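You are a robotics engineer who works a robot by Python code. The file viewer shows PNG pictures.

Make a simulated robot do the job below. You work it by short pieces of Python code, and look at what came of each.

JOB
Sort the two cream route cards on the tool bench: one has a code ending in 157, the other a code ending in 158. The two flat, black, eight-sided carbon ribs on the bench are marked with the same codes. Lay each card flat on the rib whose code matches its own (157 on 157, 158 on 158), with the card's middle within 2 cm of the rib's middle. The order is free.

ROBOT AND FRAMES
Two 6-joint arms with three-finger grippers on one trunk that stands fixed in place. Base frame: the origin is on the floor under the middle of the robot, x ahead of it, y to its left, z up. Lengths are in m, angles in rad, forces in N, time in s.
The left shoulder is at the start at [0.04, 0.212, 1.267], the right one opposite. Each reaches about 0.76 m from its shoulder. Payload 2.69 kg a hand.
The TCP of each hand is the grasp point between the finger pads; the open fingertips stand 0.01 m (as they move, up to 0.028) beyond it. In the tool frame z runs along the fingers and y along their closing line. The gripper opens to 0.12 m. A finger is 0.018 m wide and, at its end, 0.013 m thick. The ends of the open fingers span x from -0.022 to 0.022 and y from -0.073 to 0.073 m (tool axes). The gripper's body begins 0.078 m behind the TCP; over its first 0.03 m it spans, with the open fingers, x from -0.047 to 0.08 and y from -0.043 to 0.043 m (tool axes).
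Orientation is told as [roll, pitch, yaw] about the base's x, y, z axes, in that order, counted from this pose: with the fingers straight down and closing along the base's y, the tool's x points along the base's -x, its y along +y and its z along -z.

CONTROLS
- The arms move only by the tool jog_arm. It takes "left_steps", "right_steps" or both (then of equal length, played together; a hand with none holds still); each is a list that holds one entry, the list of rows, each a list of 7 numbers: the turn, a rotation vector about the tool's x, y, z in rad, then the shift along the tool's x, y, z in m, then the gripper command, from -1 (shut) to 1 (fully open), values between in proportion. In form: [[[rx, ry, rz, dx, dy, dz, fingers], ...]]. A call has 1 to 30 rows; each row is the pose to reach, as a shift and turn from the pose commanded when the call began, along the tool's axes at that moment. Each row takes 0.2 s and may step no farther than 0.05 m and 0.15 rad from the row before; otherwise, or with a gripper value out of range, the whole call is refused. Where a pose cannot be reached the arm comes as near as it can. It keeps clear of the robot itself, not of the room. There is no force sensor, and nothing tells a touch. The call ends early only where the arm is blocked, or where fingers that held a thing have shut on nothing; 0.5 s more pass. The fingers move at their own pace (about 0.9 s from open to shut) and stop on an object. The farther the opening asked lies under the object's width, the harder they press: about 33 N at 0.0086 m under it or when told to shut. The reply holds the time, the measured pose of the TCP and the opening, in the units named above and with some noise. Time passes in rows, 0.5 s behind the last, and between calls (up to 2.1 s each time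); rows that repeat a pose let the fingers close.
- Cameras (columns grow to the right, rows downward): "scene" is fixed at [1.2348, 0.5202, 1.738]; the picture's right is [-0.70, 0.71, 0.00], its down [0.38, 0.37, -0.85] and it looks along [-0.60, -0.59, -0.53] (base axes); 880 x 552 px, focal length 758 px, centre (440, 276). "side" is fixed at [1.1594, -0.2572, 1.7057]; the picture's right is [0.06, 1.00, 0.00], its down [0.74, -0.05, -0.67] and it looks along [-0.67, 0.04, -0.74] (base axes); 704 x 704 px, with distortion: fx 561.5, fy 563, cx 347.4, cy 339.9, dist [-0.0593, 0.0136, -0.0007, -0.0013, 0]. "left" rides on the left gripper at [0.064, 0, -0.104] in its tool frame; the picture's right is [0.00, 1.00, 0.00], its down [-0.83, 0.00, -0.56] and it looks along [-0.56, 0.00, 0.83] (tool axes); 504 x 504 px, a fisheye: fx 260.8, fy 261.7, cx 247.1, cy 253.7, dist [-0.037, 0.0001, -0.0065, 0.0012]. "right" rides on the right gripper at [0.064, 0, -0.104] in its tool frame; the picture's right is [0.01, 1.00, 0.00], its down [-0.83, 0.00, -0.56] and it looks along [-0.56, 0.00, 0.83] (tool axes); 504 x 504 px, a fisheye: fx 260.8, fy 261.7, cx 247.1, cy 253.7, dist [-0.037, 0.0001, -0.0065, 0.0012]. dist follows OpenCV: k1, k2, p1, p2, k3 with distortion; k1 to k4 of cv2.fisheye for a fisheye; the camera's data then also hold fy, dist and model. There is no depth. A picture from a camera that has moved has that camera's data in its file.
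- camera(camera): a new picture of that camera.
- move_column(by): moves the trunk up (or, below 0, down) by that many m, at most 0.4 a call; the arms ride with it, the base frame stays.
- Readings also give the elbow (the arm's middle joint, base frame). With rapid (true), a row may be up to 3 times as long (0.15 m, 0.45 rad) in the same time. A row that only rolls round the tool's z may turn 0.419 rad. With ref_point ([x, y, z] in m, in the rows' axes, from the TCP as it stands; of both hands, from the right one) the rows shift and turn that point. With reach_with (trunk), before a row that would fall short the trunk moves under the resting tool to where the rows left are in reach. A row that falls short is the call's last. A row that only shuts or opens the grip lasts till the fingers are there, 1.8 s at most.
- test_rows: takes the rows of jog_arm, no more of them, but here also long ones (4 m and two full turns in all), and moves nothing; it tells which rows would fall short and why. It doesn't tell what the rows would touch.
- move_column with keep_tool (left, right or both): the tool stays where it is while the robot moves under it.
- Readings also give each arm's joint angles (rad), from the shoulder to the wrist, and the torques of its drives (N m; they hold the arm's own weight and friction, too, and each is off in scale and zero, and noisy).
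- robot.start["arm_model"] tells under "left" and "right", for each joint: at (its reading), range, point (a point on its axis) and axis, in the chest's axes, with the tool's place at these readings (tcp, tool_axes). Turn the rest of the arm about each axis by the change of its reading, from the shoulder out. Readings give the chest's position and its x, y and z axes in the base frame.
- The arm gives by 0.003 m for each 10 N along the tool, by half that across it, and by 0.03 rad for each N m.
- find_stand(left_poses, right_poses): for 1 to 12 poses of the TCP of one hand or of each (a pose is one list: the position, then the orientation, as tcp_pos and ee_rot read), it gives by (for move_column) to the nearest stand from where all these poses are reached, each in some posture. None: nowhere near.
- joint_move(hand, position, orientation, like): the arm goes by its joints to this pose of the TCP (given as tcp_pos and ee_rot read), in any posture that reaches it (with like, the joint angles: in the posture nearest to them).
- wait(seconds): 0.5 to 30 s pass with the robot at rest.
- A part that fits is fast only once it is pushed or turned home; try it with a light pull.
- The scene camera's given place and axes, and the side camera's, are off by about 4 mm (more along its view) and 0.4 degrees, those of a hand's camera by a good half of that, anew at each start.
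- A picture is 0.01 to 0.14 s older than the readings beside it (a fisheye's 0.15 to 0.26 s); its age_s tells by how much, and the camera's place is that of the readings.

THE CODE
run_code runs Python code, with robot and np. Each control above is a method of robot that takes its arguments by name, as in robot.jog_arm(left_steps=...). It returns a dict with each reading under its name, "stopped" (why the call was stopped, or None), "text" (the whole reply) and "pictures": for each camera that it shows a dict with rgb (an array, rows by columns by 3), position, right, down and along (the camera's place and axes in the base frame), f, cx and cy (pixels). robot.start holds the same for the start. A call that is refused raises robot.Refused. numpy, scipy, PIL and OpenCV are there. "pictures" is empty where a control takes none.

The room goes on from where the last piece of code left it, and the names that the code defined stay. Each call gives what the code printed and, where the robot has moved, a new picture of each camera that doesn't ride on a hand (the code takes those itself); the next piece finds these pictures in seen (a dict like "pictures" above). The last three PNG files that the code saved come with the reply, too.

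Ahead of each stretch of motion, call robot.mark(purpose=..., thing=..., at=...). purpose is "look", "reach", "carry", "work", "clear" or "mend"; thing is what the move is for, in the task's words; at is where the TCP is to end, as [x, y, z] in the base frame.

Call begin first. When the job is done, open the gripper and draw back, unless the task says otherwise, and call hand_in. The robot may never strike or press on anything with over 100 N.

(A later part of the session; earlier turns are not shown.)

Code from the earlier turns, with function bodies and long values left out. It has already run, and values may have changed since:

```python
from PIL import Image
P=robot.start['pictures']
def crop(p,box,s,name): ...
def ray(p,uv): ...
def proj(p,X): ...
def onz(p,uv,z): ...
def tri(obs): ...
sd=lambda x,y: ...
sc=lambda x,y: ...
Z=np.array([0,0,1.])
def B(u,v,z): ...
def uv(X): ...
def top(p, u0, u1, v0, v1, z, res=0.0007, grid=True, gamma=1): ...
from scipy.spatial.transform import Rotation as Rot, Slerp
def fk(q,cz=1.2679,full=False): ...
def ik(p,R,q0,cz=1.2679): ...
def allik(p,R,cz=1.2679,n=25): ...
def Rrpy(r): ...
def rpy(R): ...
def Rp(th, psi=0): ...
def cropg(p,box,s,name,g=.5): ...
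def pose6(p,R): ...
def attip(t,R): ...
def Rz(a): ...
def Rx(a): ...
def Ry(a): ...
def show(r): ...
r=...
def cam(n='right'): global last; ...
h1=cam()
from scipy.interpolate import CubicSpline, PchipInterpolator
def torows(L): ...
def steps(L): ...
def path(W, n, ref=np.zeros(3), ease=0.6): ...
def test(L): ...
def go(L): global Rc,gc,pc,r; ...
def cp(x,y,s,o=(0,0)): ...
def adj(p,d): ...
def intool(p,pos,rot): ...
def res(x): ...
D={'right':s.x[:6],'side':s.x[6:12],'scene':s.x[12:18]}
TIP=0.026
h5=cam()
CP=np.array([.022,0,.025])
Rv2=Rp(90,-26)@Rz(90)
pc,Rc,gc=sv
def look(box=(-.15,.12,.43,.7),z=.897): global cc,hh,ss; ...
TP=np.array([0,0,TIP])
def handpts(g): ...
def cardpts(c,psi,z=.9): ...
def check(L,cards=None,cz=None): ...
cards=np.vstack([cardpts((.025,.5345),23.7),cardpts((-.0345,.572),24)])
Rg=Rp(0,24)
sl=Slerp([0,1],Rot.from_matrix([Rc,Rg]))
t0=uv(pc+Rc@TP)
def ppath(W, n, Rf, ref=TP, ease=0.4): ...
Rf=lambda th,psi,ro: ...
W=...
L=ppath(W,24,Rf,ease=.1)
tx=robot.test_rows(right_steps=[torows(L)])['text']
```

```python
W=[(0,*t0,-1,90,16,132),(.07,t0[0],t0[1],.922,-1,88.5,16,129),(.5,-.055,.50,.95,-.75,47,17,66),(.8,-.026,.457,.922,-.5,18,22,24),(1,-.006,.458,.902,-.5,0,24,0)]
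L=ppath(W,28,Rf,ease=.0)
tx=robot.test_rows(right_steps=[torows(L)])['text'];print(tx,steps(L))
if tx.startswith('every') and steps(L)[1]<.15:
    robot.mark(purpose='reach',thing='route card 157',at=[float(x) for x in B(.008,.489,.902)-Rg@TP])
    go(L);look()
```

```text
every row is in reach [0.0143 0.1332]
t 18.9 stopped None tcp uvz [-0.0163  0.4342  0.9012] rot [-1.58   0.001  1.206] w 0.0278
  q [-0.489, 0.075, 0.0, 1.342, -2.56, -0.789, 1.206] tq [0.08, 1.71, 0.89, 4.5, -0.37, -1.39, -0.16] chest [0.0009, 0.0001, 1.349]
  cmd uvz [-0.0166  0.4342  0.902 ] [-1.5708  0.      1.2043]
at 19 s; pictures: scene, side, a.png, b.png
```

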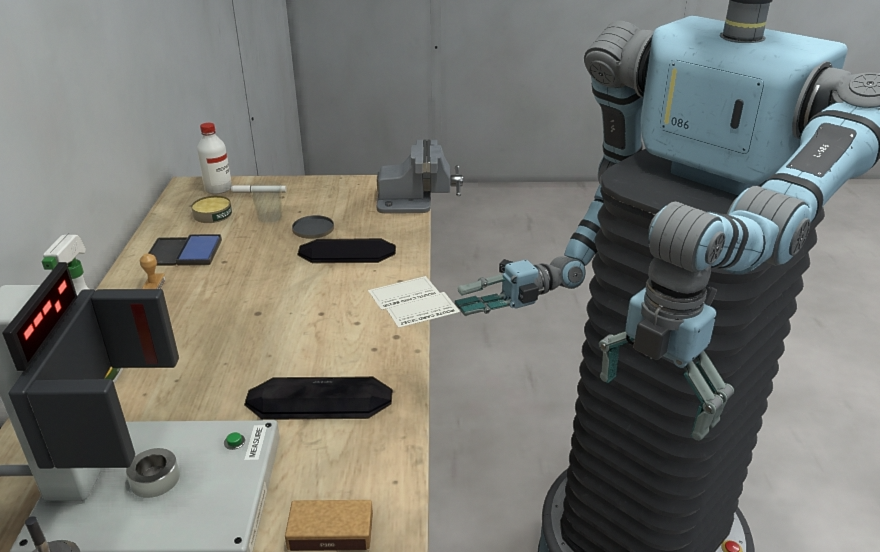

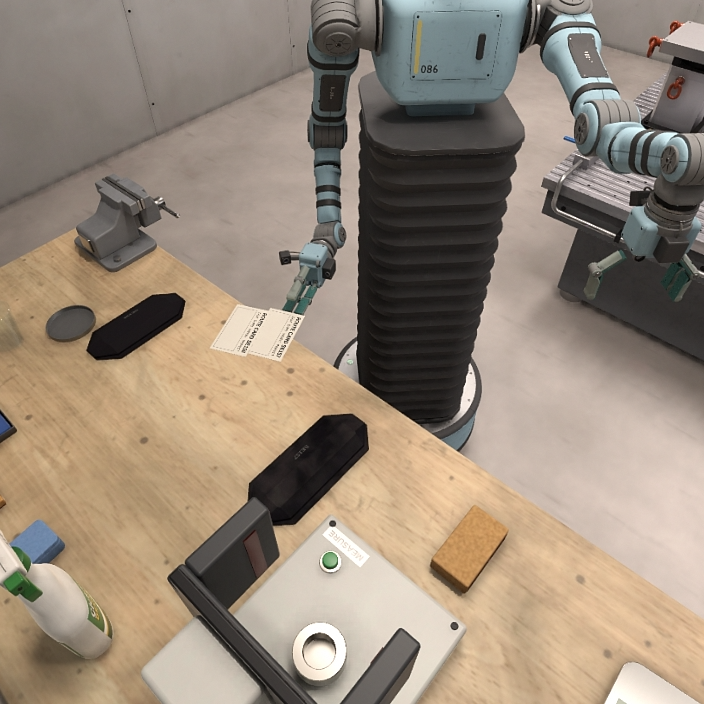

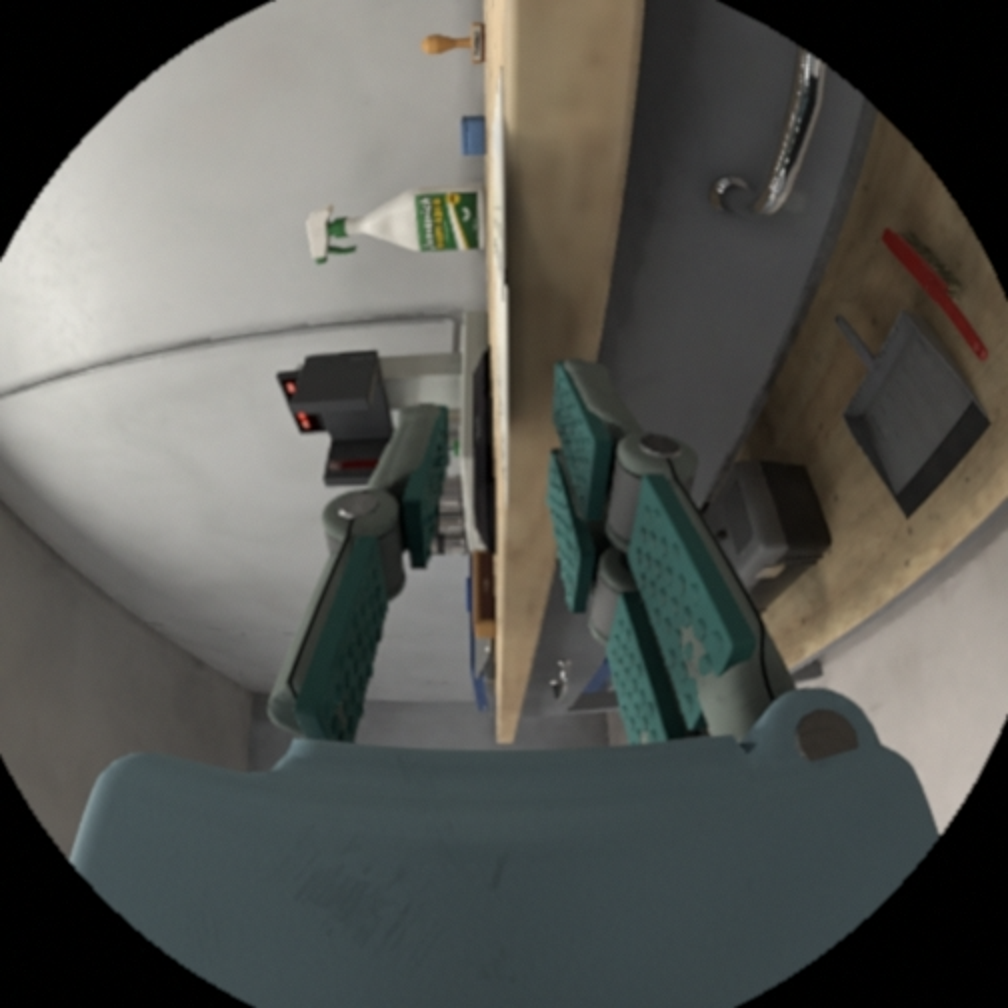

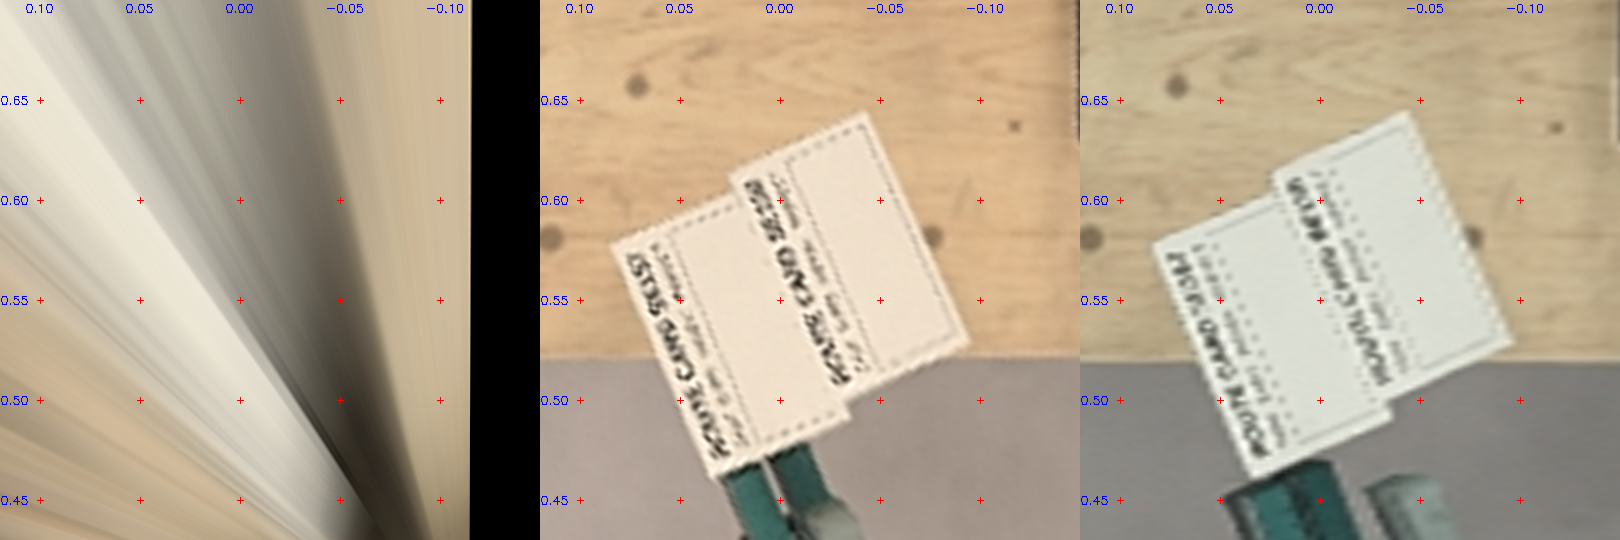

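```python
tg=pc+Rc@TP+Rc[:,2]*.0335-Z*.0005
L=path([(1,tg,Rg,-.6)],4,TP);L+=[(L[-1][0],Rg,-1.)]
go(L);look();crop(cc,(350,250,550,350),6,'c.png')
```

```text
t 20.7 stopped None tcp uvz [-0.0027  0.466   0.9013] rot [-1.576  0.     1.208] w 0.0006
  q [-0.405, 0.106, 0.0, 1.307, -2.515, -0.735, 1.185] tq [0.79, 2.11, 0.78, 4.35, -0.38, -1.44, -0.16] chest [0.0006, 0.0001, 1.349]
  cmd uvz [-0.0029  0.4649  0.9015] [-1.5708  0.      1.2043]
at 21 s; pictures: scene, side, a.png, b.png, c.png
```

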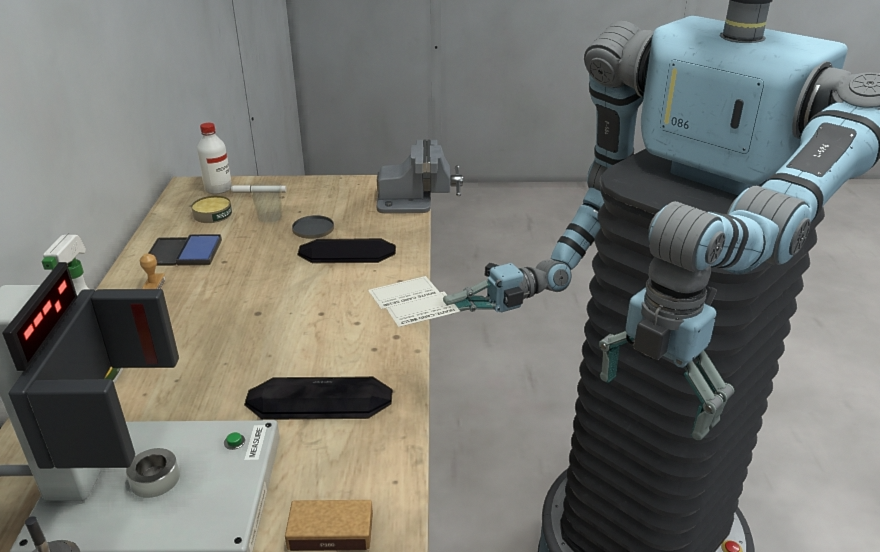

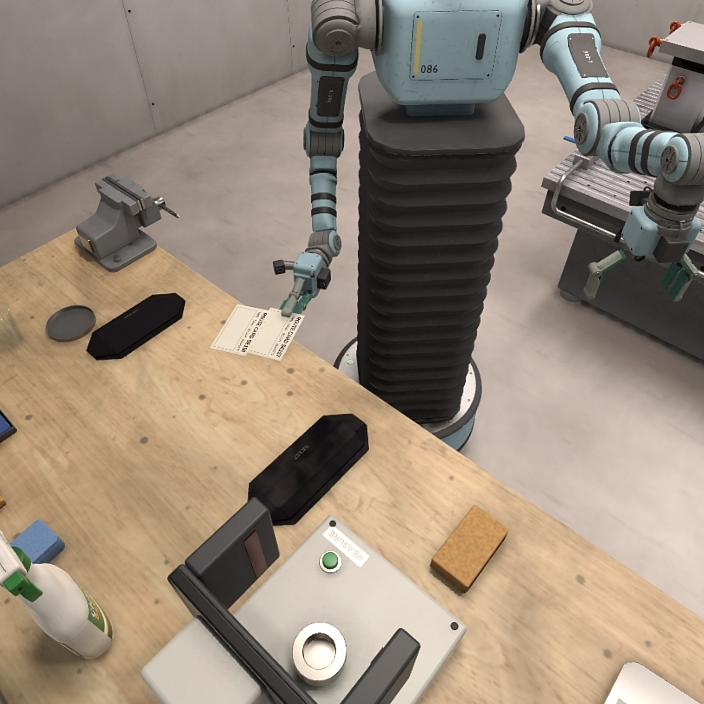

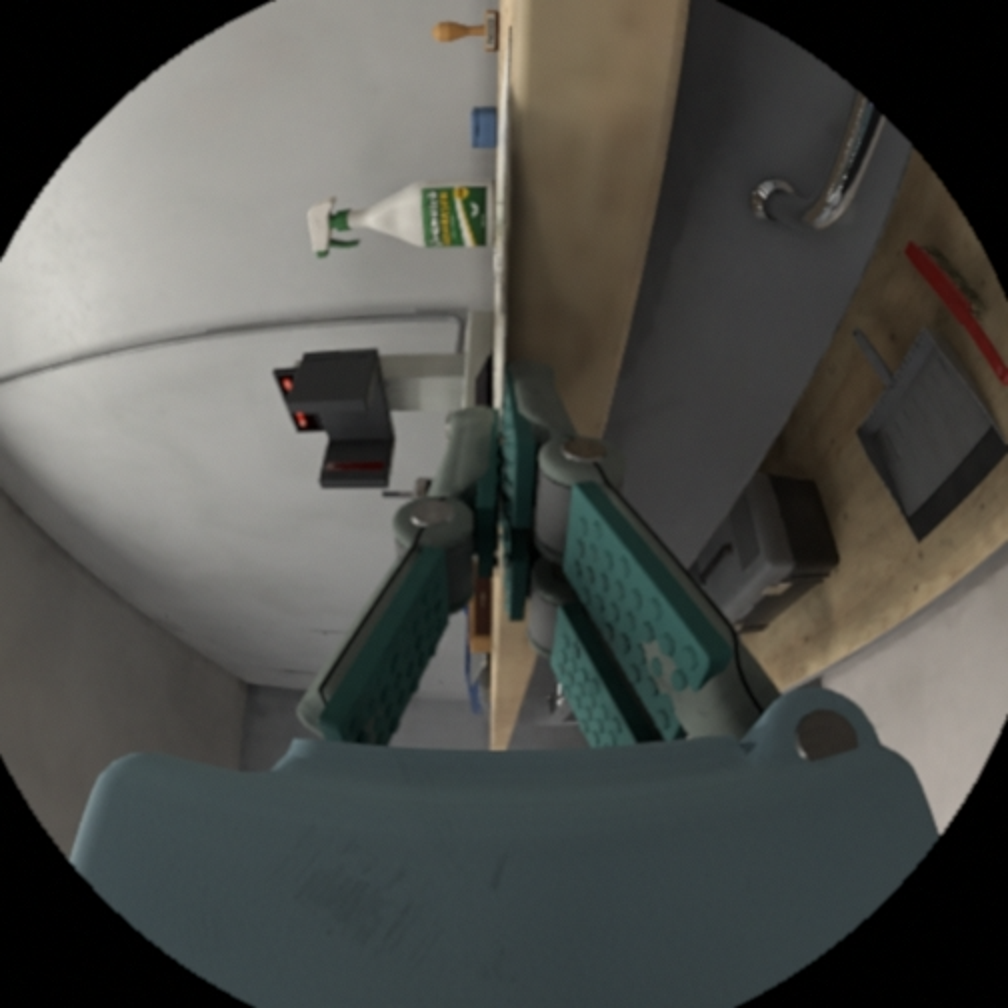

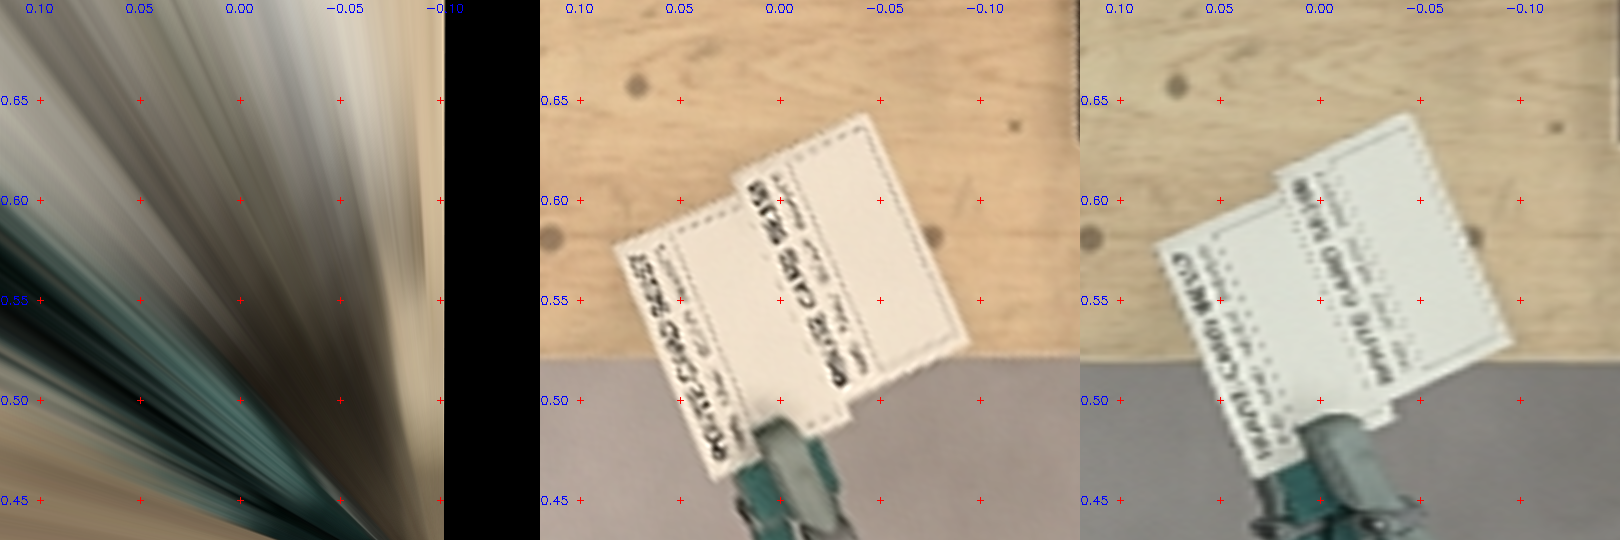

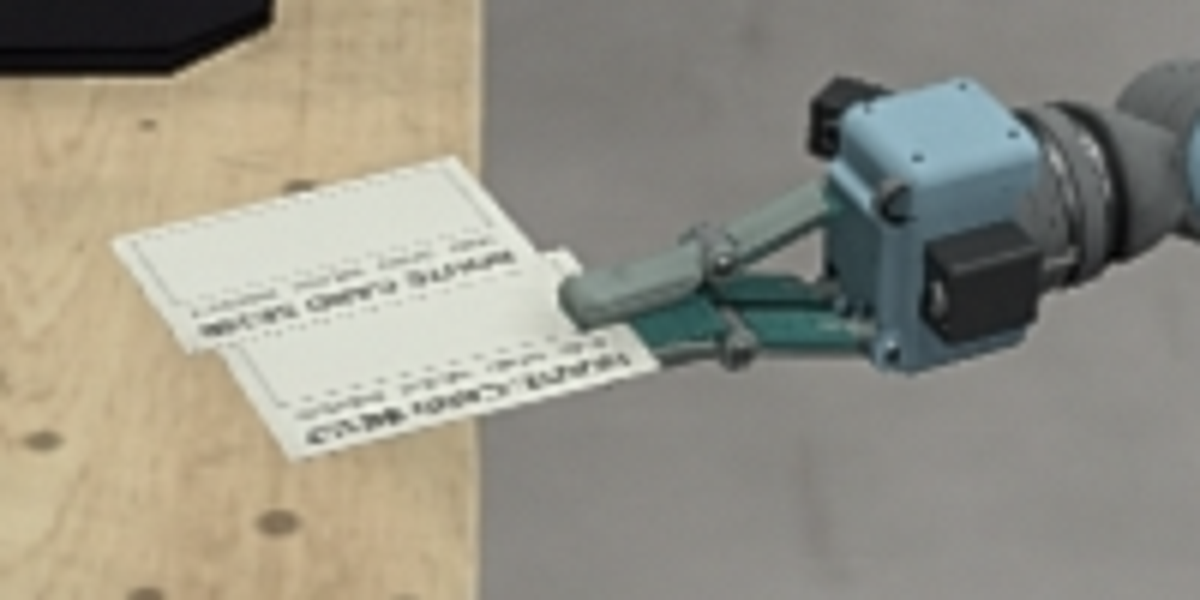

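```python
S0=adj(P['side'],D['side']);C0=adj(P['scene'],D['scene']);H1=adj(h1,D['right']);H0=adj(P['right'],D['right'])
a=lambda x,y:cp(x,y,8,(80,280));b=lambda x,y:cp(x,y,8,(240,405));c=lambda x,y:cp(x,y,5,(230,220))
def T(n,o): X,e=tri(o);print(n,uv(X),e)
T('157 text',[(S0,b(492,378)),(C0,c(465,809)),(H1,cp(898,352,2))])
T('158 text',[(S0,a(408,271)),(H1,cp(23,378,2))])
T('157 base near-left',[(S0,b(1032,352)),(C0,c(700,992))]);T('157 base far-left',[(S0,b(440,956)),(C0,c(155,995))])
T('157 ridge near',[(S0,b(918,208)),(C0,c(706,880))]);T('157 ridge far',[(S0,b(305,815)),(C0,c(162,884))])
T('157 right near',[(S0,b(668,88)),(C0,c(717,783))]);T('157 right far',[(S0,b(74,626)),(C0,c(215,788))])
T('158 base near-left',[(S0,a(817,298)),(C0,c(745,213))]);T('158 base far-left',[(S0,a(337,628)),(C0,c(412,215))])
T('158 right near',[(S0,a(582,119)),(C0,c(757,93))]);T('158 right far',[(S0,a(103,421)),(C0,c(435,96))])
print(uv(onz(H1,[cp(897,208,2),cp(92,217,2),cp(174,452,2)],.897)))
# averaged pictures
def avg(n,k=8):
    ps=[cam(n) for i in range(k)];p=dict(ps[0]);p['rgb']=np.mean([x['rgb'] for x in ps],0);return adj(p,D[n])
SA=avg('side');CA=avg('scene')
def cropd(p,box,s,name,mx=70):
    a=np.clip(p['rgb']*255./mx,0,255).astype(np.uint8);im=Image.fromarray(a).crop(box); im.resize((im.width*s,im.height*s),Image.BICUBIC).save(name)
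cropd(CA,(230,220,450,430),5,'a.png');cropd(SA,(80,280,200,370),8,'b.png');cropd(h5,(0,200,504,380),3,'c.png')
```

```text
157 text [0.2596 0.6971 0.9122] [array([-0.4, -0. ]), array([-0.1,  0.1]), array([ 0.3, -0.2])]
158 text [-0.2251  0.698   0.9101] [array([-0.1, -0.1]), array([ 0.1, -0.1])]
157 base near-left [0.3335 0.6135 0.8986] [array([-0. ,  0.3]), array([ 0.2, -0.2])]
157 base far-left [0.335  0.7877 0.8999] [array([-0. ,  0.1]), array([ 0.1, -0.1])]
157 ridge near [0.3012 0.6126 0.9179] [array([-0. ,  0.5]), array([ 0.3, -0.4])]
157 ridge far [0.3029 0.7895 0.9181] [array([-0. , -0.1]), array([-0.1,  0.1])]
157 right near [0.2318 0.6152 0.8998] [array([-0. , -0.1]), array([-0.1,  0.1])]
157 right far [0.2317 0.7872 0.8991] [array([-0. ,  0.1]), array([ 0.1, -0. ])]
158 base near-left [-0.1508  0.629   0.8972] [array([-0.,  0.]), array([ 0., -0.])]
158 base far-left [-0.1507  0.7725  0.8959] [array([-0. , -0.6]), array([-0.3,  0.4])]
158 right near [-0.2511  0.63    0.8991] [array([-0. , -0.2]), array([-0.1,  0.2])]
158 right far [-0.2503  0.7749  0.8989] [array([-0. , -0.2]), array([-0.1,  0.1])]
[[ 0.231   0.6176  0.897 ]
 [-0.1476  0.6308  0.897 ]
 [-0.1502  0.7771  0.897 ]]
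at 21 s; pictures: a.png, b.png, c.png
```

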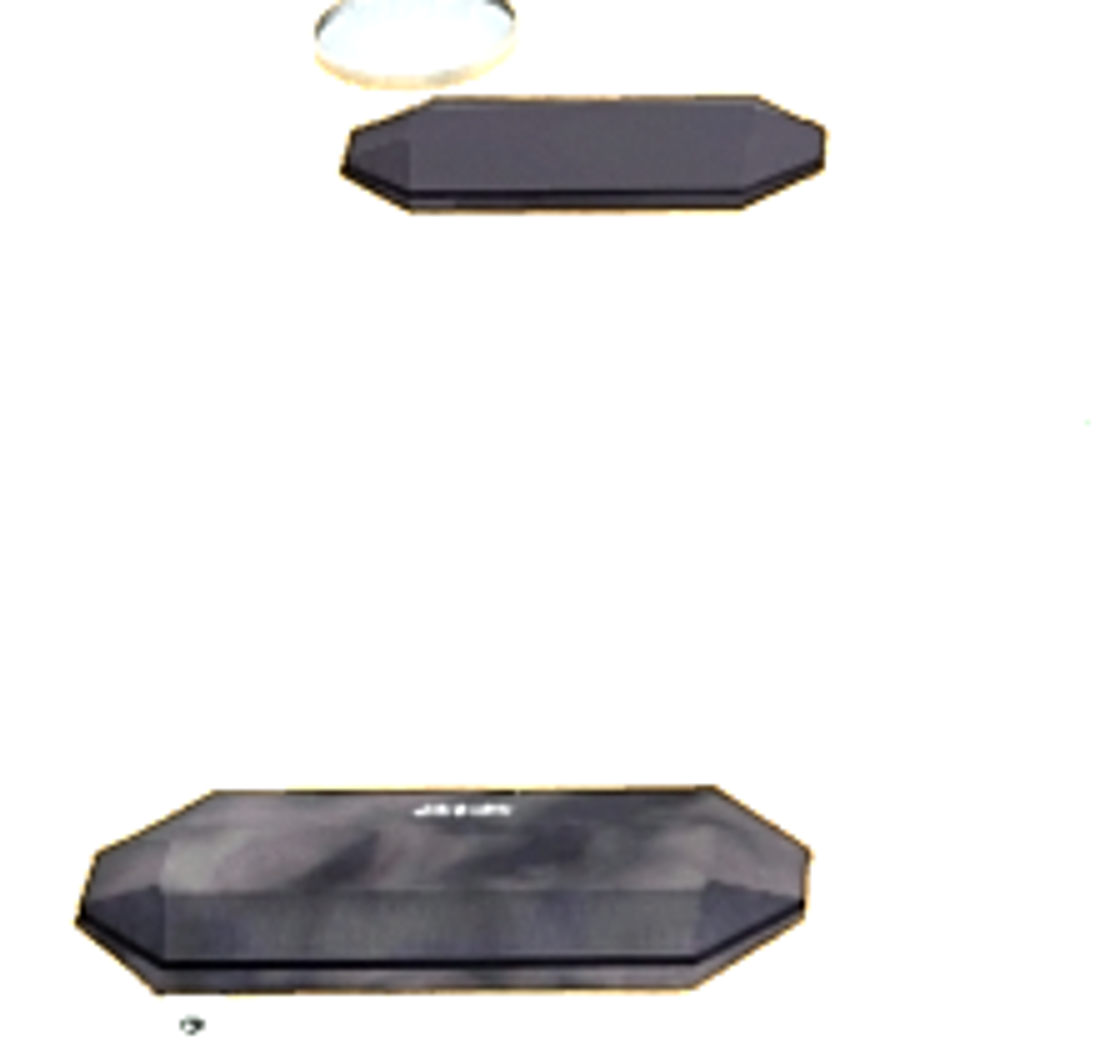

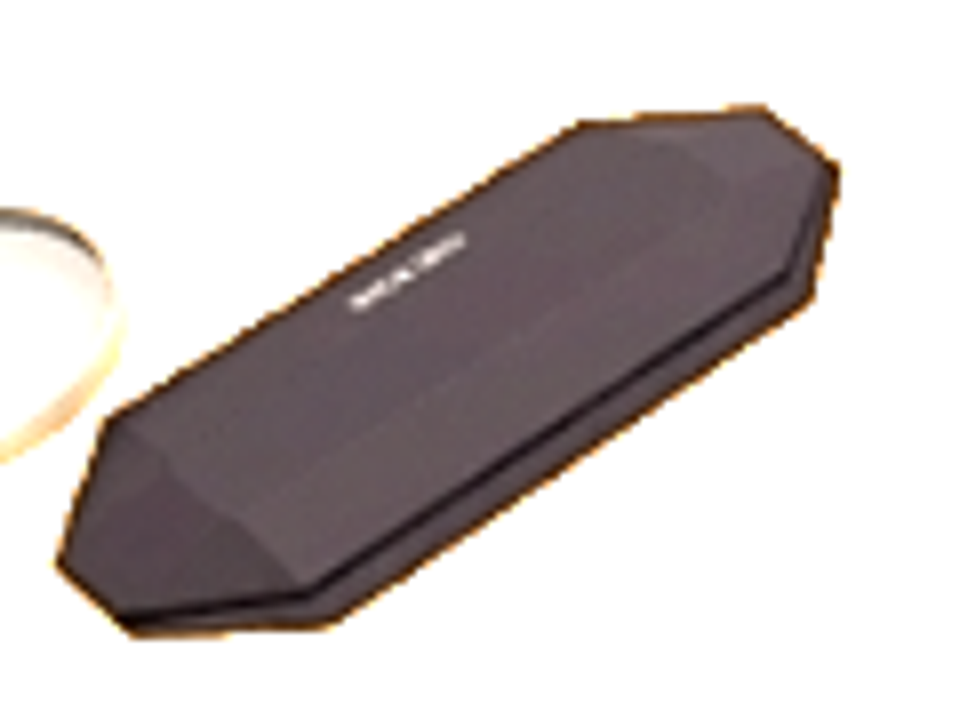

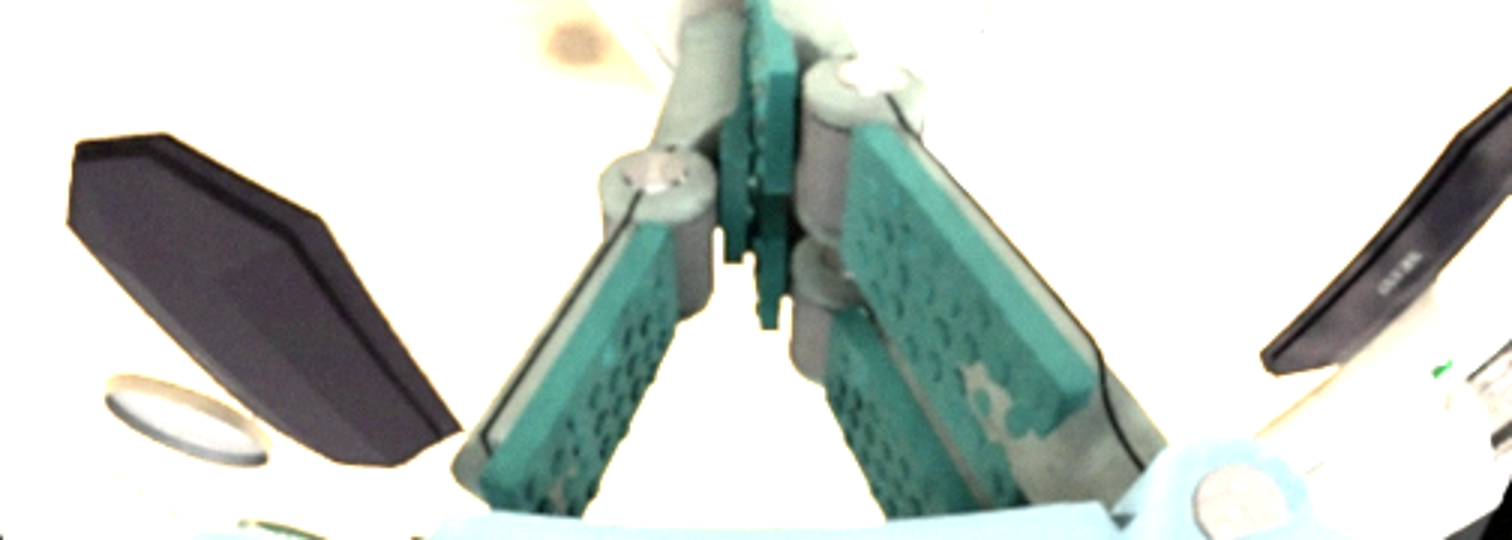

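```python
for dz in(-.04,-.02,0,.02):
    print('dz',dz)
    for k,t,R in(('157 20',B(.285,.66,.958),Rp(20)),('157 25',B(.285,.663,.967),Rp(25)),('157 42',B(.285,.655,.94),Rp(42)),('158 20',B(-.175,.66,.955),Rp(20,-24)),('158 42',B(-.175,.655,.937),Rp(42,-24))):
        q,e=ik(attip(t,R),R,[.4,.4,0,1.5,0,-1.3,0],1.2689+dz);print('  ',k,q.round(2),round(e,4))
```

```text
dz -0.04
   157 20 [ 0.83 -0.23  0.    0.79 -1.27 -1.02 -0.3 ] 0.0
   157 25 [ 0.86 -0.22  0.    0.84 -1.12 -1.08 -0.45] 0.0
   157 42 [ 0.99 -0.16  0.    0.73 -0.76 -1.22 -0.59] 0.0
   158 20 [-0.21  0.86  0.    2.02 -0.38 -1.57 -0.1 ] 0.0
   158 42 [-0.22  1.22  0.    2.01  0.33 -1.57  0.07] 0.0
dz -0.02
   157 20 [ 0.84 -0.22  0.    0.68 -1.32 -0.99 -0.19] 0.0
   157 25 [ 0.86 -0.21  0.    0.76 -1.15 -1.04 -0.36] 0.0
   157 42 [ 0.99 -0.16  0.    0.65 -0.78 -1.16 -0.53] 0.0
   158 20 [-0.21  0.79  0.    1.96 -0.44 -1.51 -0.1 ] 0.0
   158 42 [-0.2   1.12  0.    1.97  0.25 -1.55  0.01] 0.0
dz 0
   157 20 [ 0.88 -0.22  0.    0.52 -1.4  -0.96 -0.05] 0.0
   157 25 [ 0.88 -0.21  0.    0.64 -1.2  -1.   -0.25] 0.0
   157 42 [ 1.01 -0.16  0.    0.53 -0.81 -1.09 -0.45] 0.0
   158 20 [-0.21  0.73  0.    1.9  -0.5  -1.45 -0.09] 0.0
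   158 42 [-0.19  1.04  0.    1.92  0.17 -1.52 -0.04] 0.0
dz 0.02
   157 20 [ 0.99 -0.21  0.    0.21 -1.52 -0.93  0.2 ] 0.0023
   157 25 [ 0.92 -0.2   0.    0.47 -1.27 -0.95 -0.11] 0.0
   157 42 [ 1.08 -0.15  0.    0.29 -0.88 -0.97 -0.3 ] 0.0
   158 20 [-0.2   0.68  0.    1.83 -0.55 -1.38 -0.07] 0.0
   158 42 [-0.18  0.96  0.    1.87  0.11 -1.48 -0.08] 0.0
at 21 s; pictures: none, as the robot has not moved
```

```python
t0=uv(pc+Rc@TP);print(t0)
robot.mark(purpose='carry',thing='route card 157',at=[float(x) for x in attip(B(.285,.66,.958),Rp(20))])
W=[(0,*t0,-1,0,24,0),(.5,t0[0]+.022,t0[1]-.009,t0[2]+.002,-1,0,24,0),(1,t0[0]+.052,t0[1]-.006,t0[2]+.024,-1,2,24,0)]
L=ppath(W,6,Rf,ease=.3);test(L);go(L);look();crop(cc,(350,250,550,350),6,'c.png')
```

```text
[0.0076 0.4886 0.9015]
max step [0.0139 0.0142]
every row is in reach
t 22.4 stopped None tcp uvz [0.0502 0.4589 0.9257] rot [-1.536 -0.002  1.204] w 0.0006
  q [-0.393, -0.005, 0.0, 1.492, -2.405, -0.56, 0.927] tq [1.17, 0.08, 0.86, 5.05, -0.48, -1.24, -0.16] chest [0.0006, 0.0002, 1.349]
  cmd uvz [0.0491 0.4589 0.9264] [-1.5359  0.      1.2043]
at 22 s; pictures: scene, side, a.png, b.png, c.png
```

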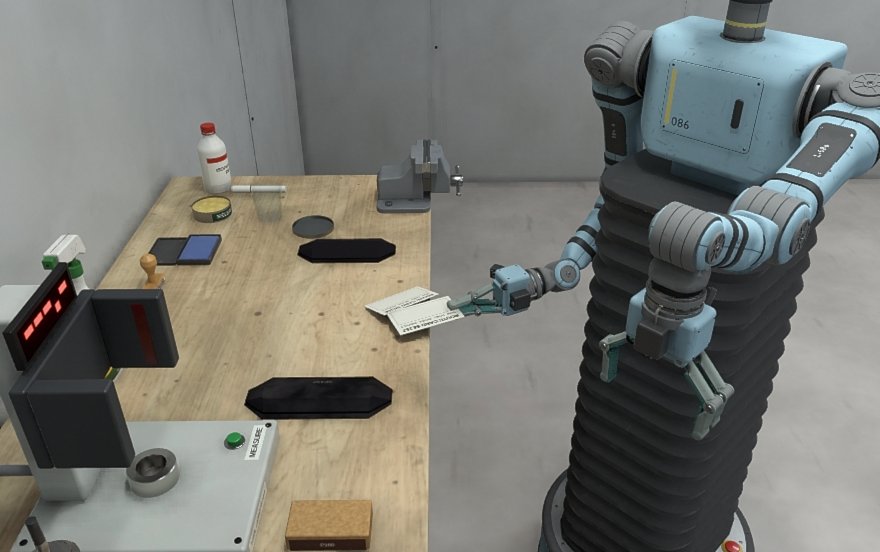

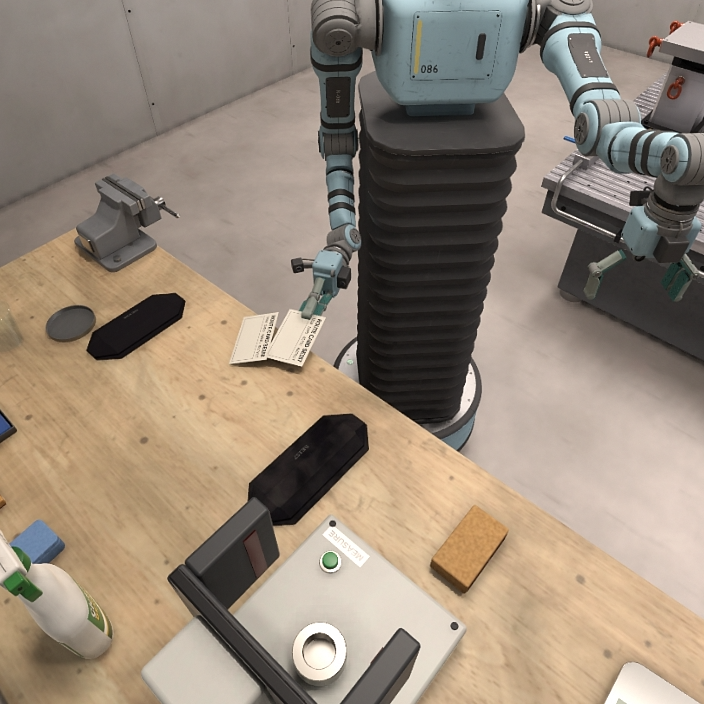

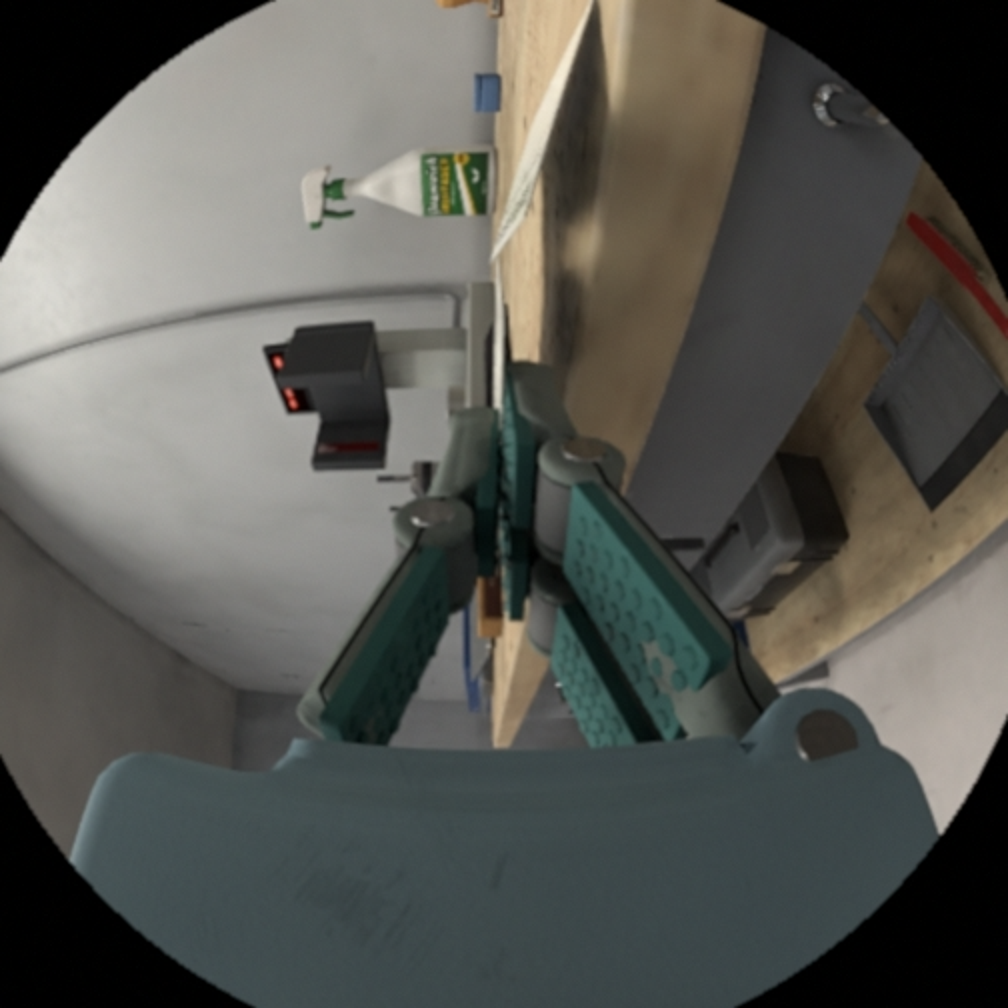

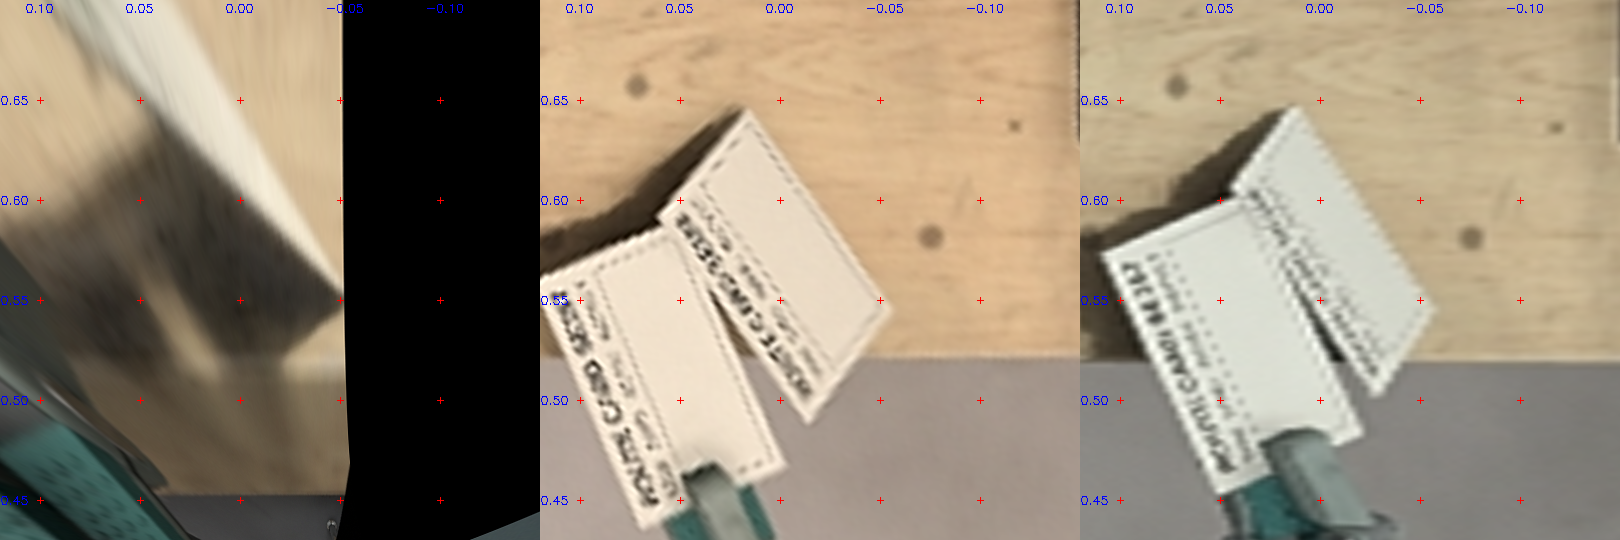

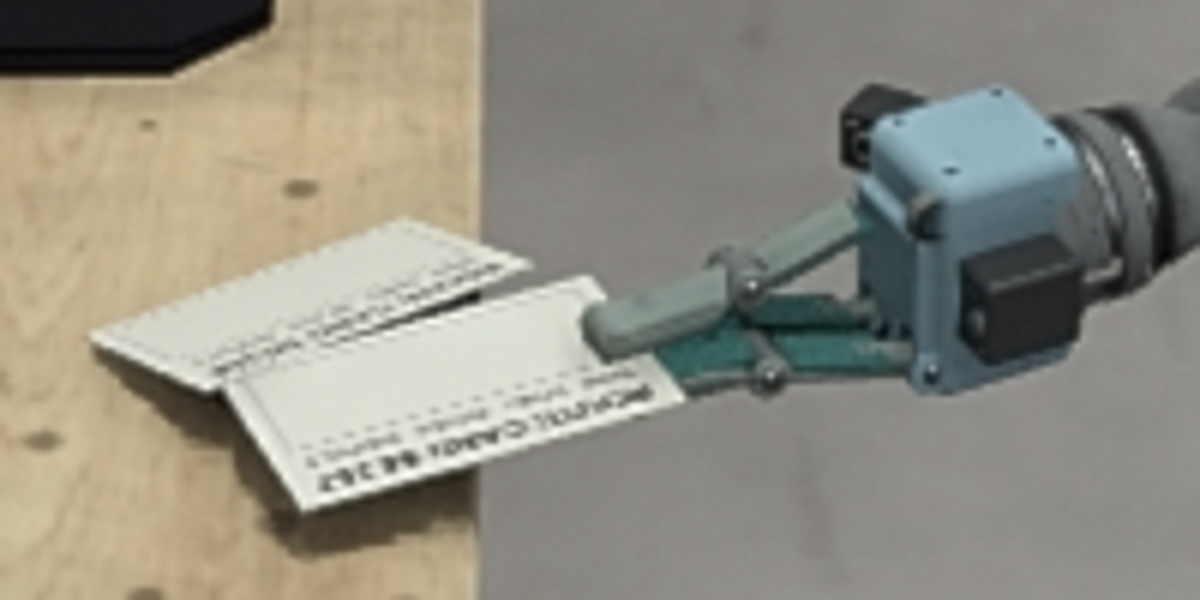

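```python
t0=uv(pc+Rc@TP);print(t0)
W=[(0,*t0,-1,2,24,0),(.5,t0[0]+.002,t0[1]-.014,t0[2]+.008,-1,2.5,24,0),(1,t0[0]+.016,t0[1]-.018,t0[2]+.042,-1,5,26,0)]
L=ppath(W,6,Rf,ease=.1);tx=robot.test_rows(right_steps=[torows(L)])['text'];print(tx,steps(L))
if tx.startswith('every'): go(L);look();crop(cc,(350,250,550,350),6,'c.png')
```

```text
[0.0596 0.4826 0.9255]
every row is in reach [0.0156 0.0243]
t 23.9 stopped None tcp uvz [0.0641 0.4404 0.9696] rot [-1.481 -0.002  1.238] w 0.0006
  q [-0.492, -0.066, 0.0, 1.803, -2.098, -0.356, 0.525] tq [1.5, 0.14, 0.94, 5.26, -0.31, -0.85, -0.24] chest [0.0005, 0.0003, 1.349]
  cmd uvz [0.0643 0.4413 0.9698] [-1.4835  0.      1.2392]
at 24 s; pictures: scene, side, a.png, b.png, c.png
```

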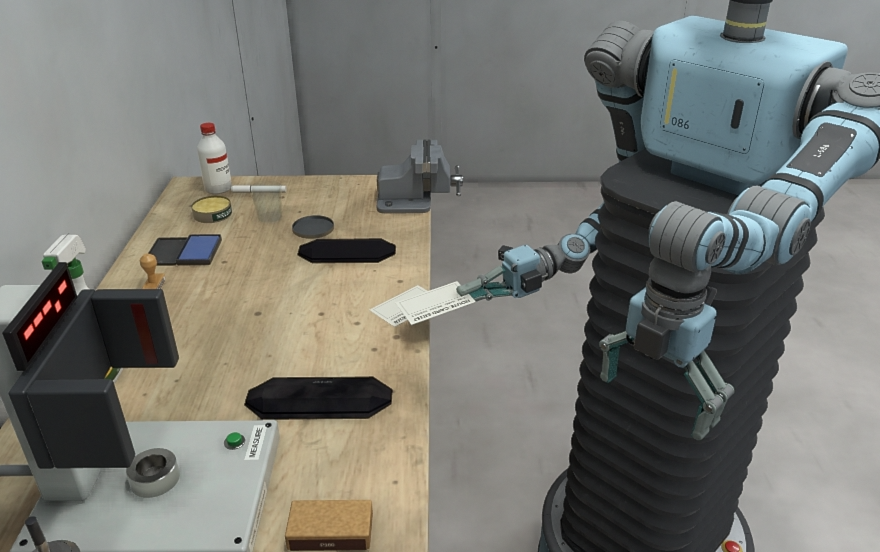

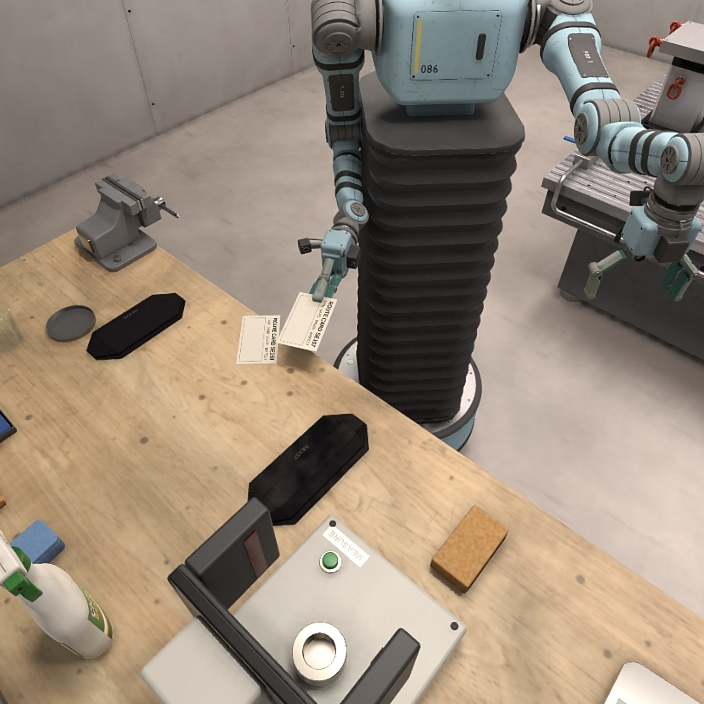

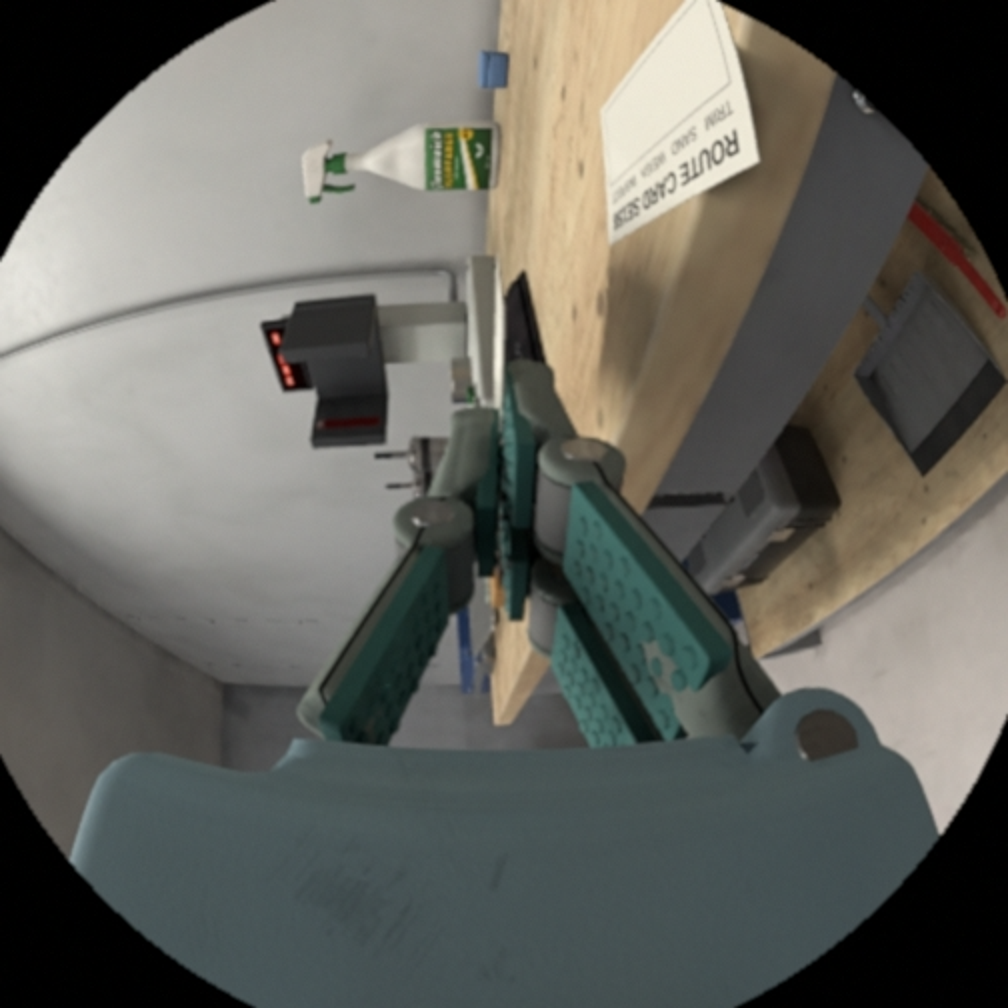

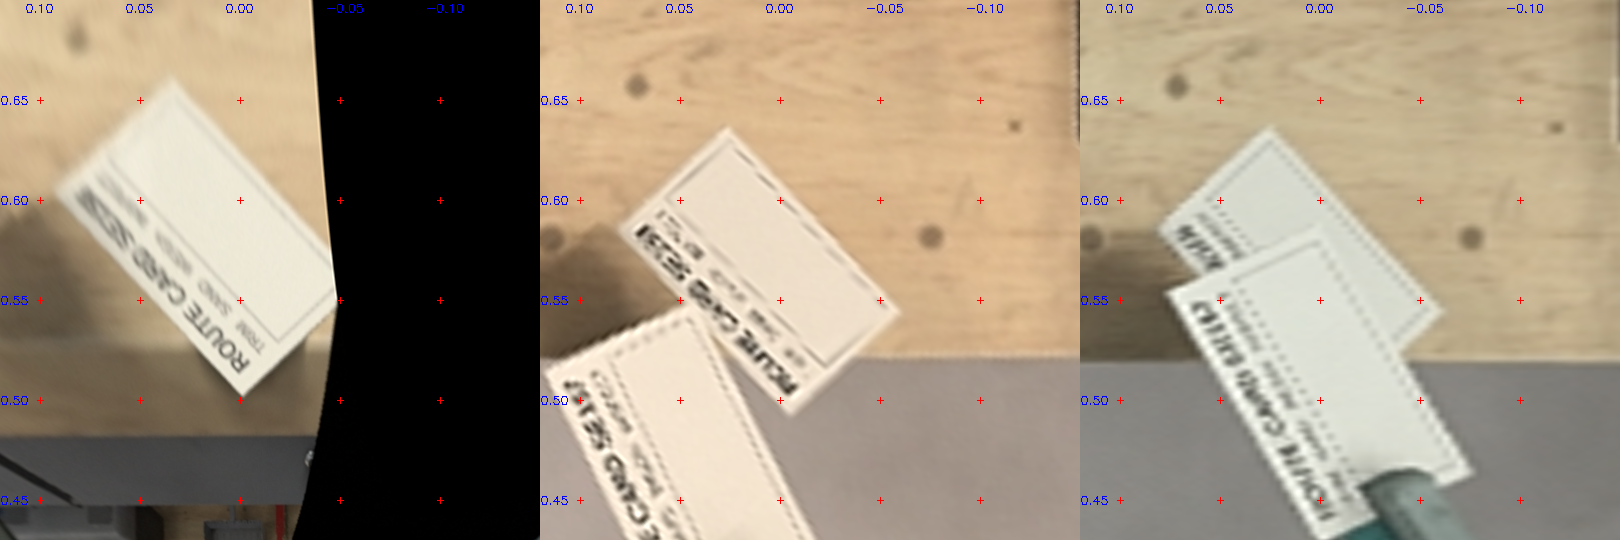

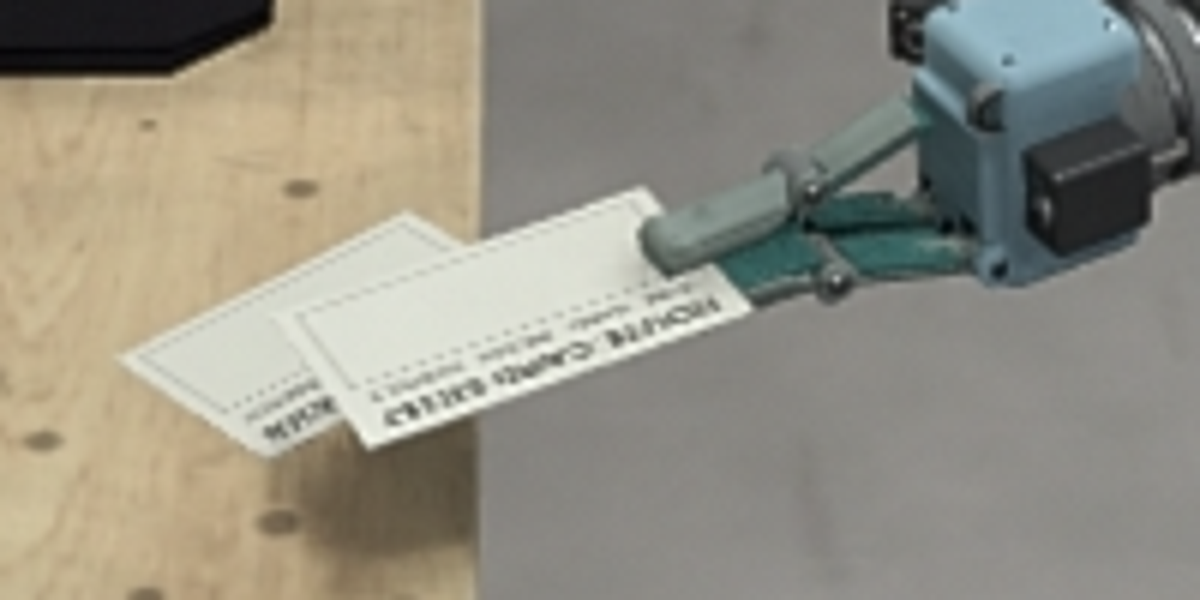

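```python
t0=uv(pc+Rc@TP)
W=[(0,*t0,-1,5,26,0),(.5,.175,.575,1.03,-1,13,15,0),(1,.286,.664,1.059,-1,20,0,0)]
L=ppath(W,11,Rf,ease=.5);tx=robot.test_rows(right_steps=[torows(L)])['text'];print(tx,steps(L))
if tx.startswith('every'):
    go(L);z0=r['chest position'][2]
    if not r['stopped']:
        r=robot.move_column(by=-.09);show(r);pc=pc+Z*(-.09);print(uv(pc))
    look((.15,.42,.56,.85),.919);crop(cc,(230,300,480,430),5,'c.png')
```

```text
right hand would fall short: row 4, 5, 6, 7, 8, 9, 10, 11 (row 4: the arm would meet the robot's body; short by 0.032 m and 0.052 rad; another posture of the arm reaches the last pose; with reach_with the robot looks for a place from which the rows are in reach) [0.0354 0.0606]
at 24 s; pictures: scene, side
```

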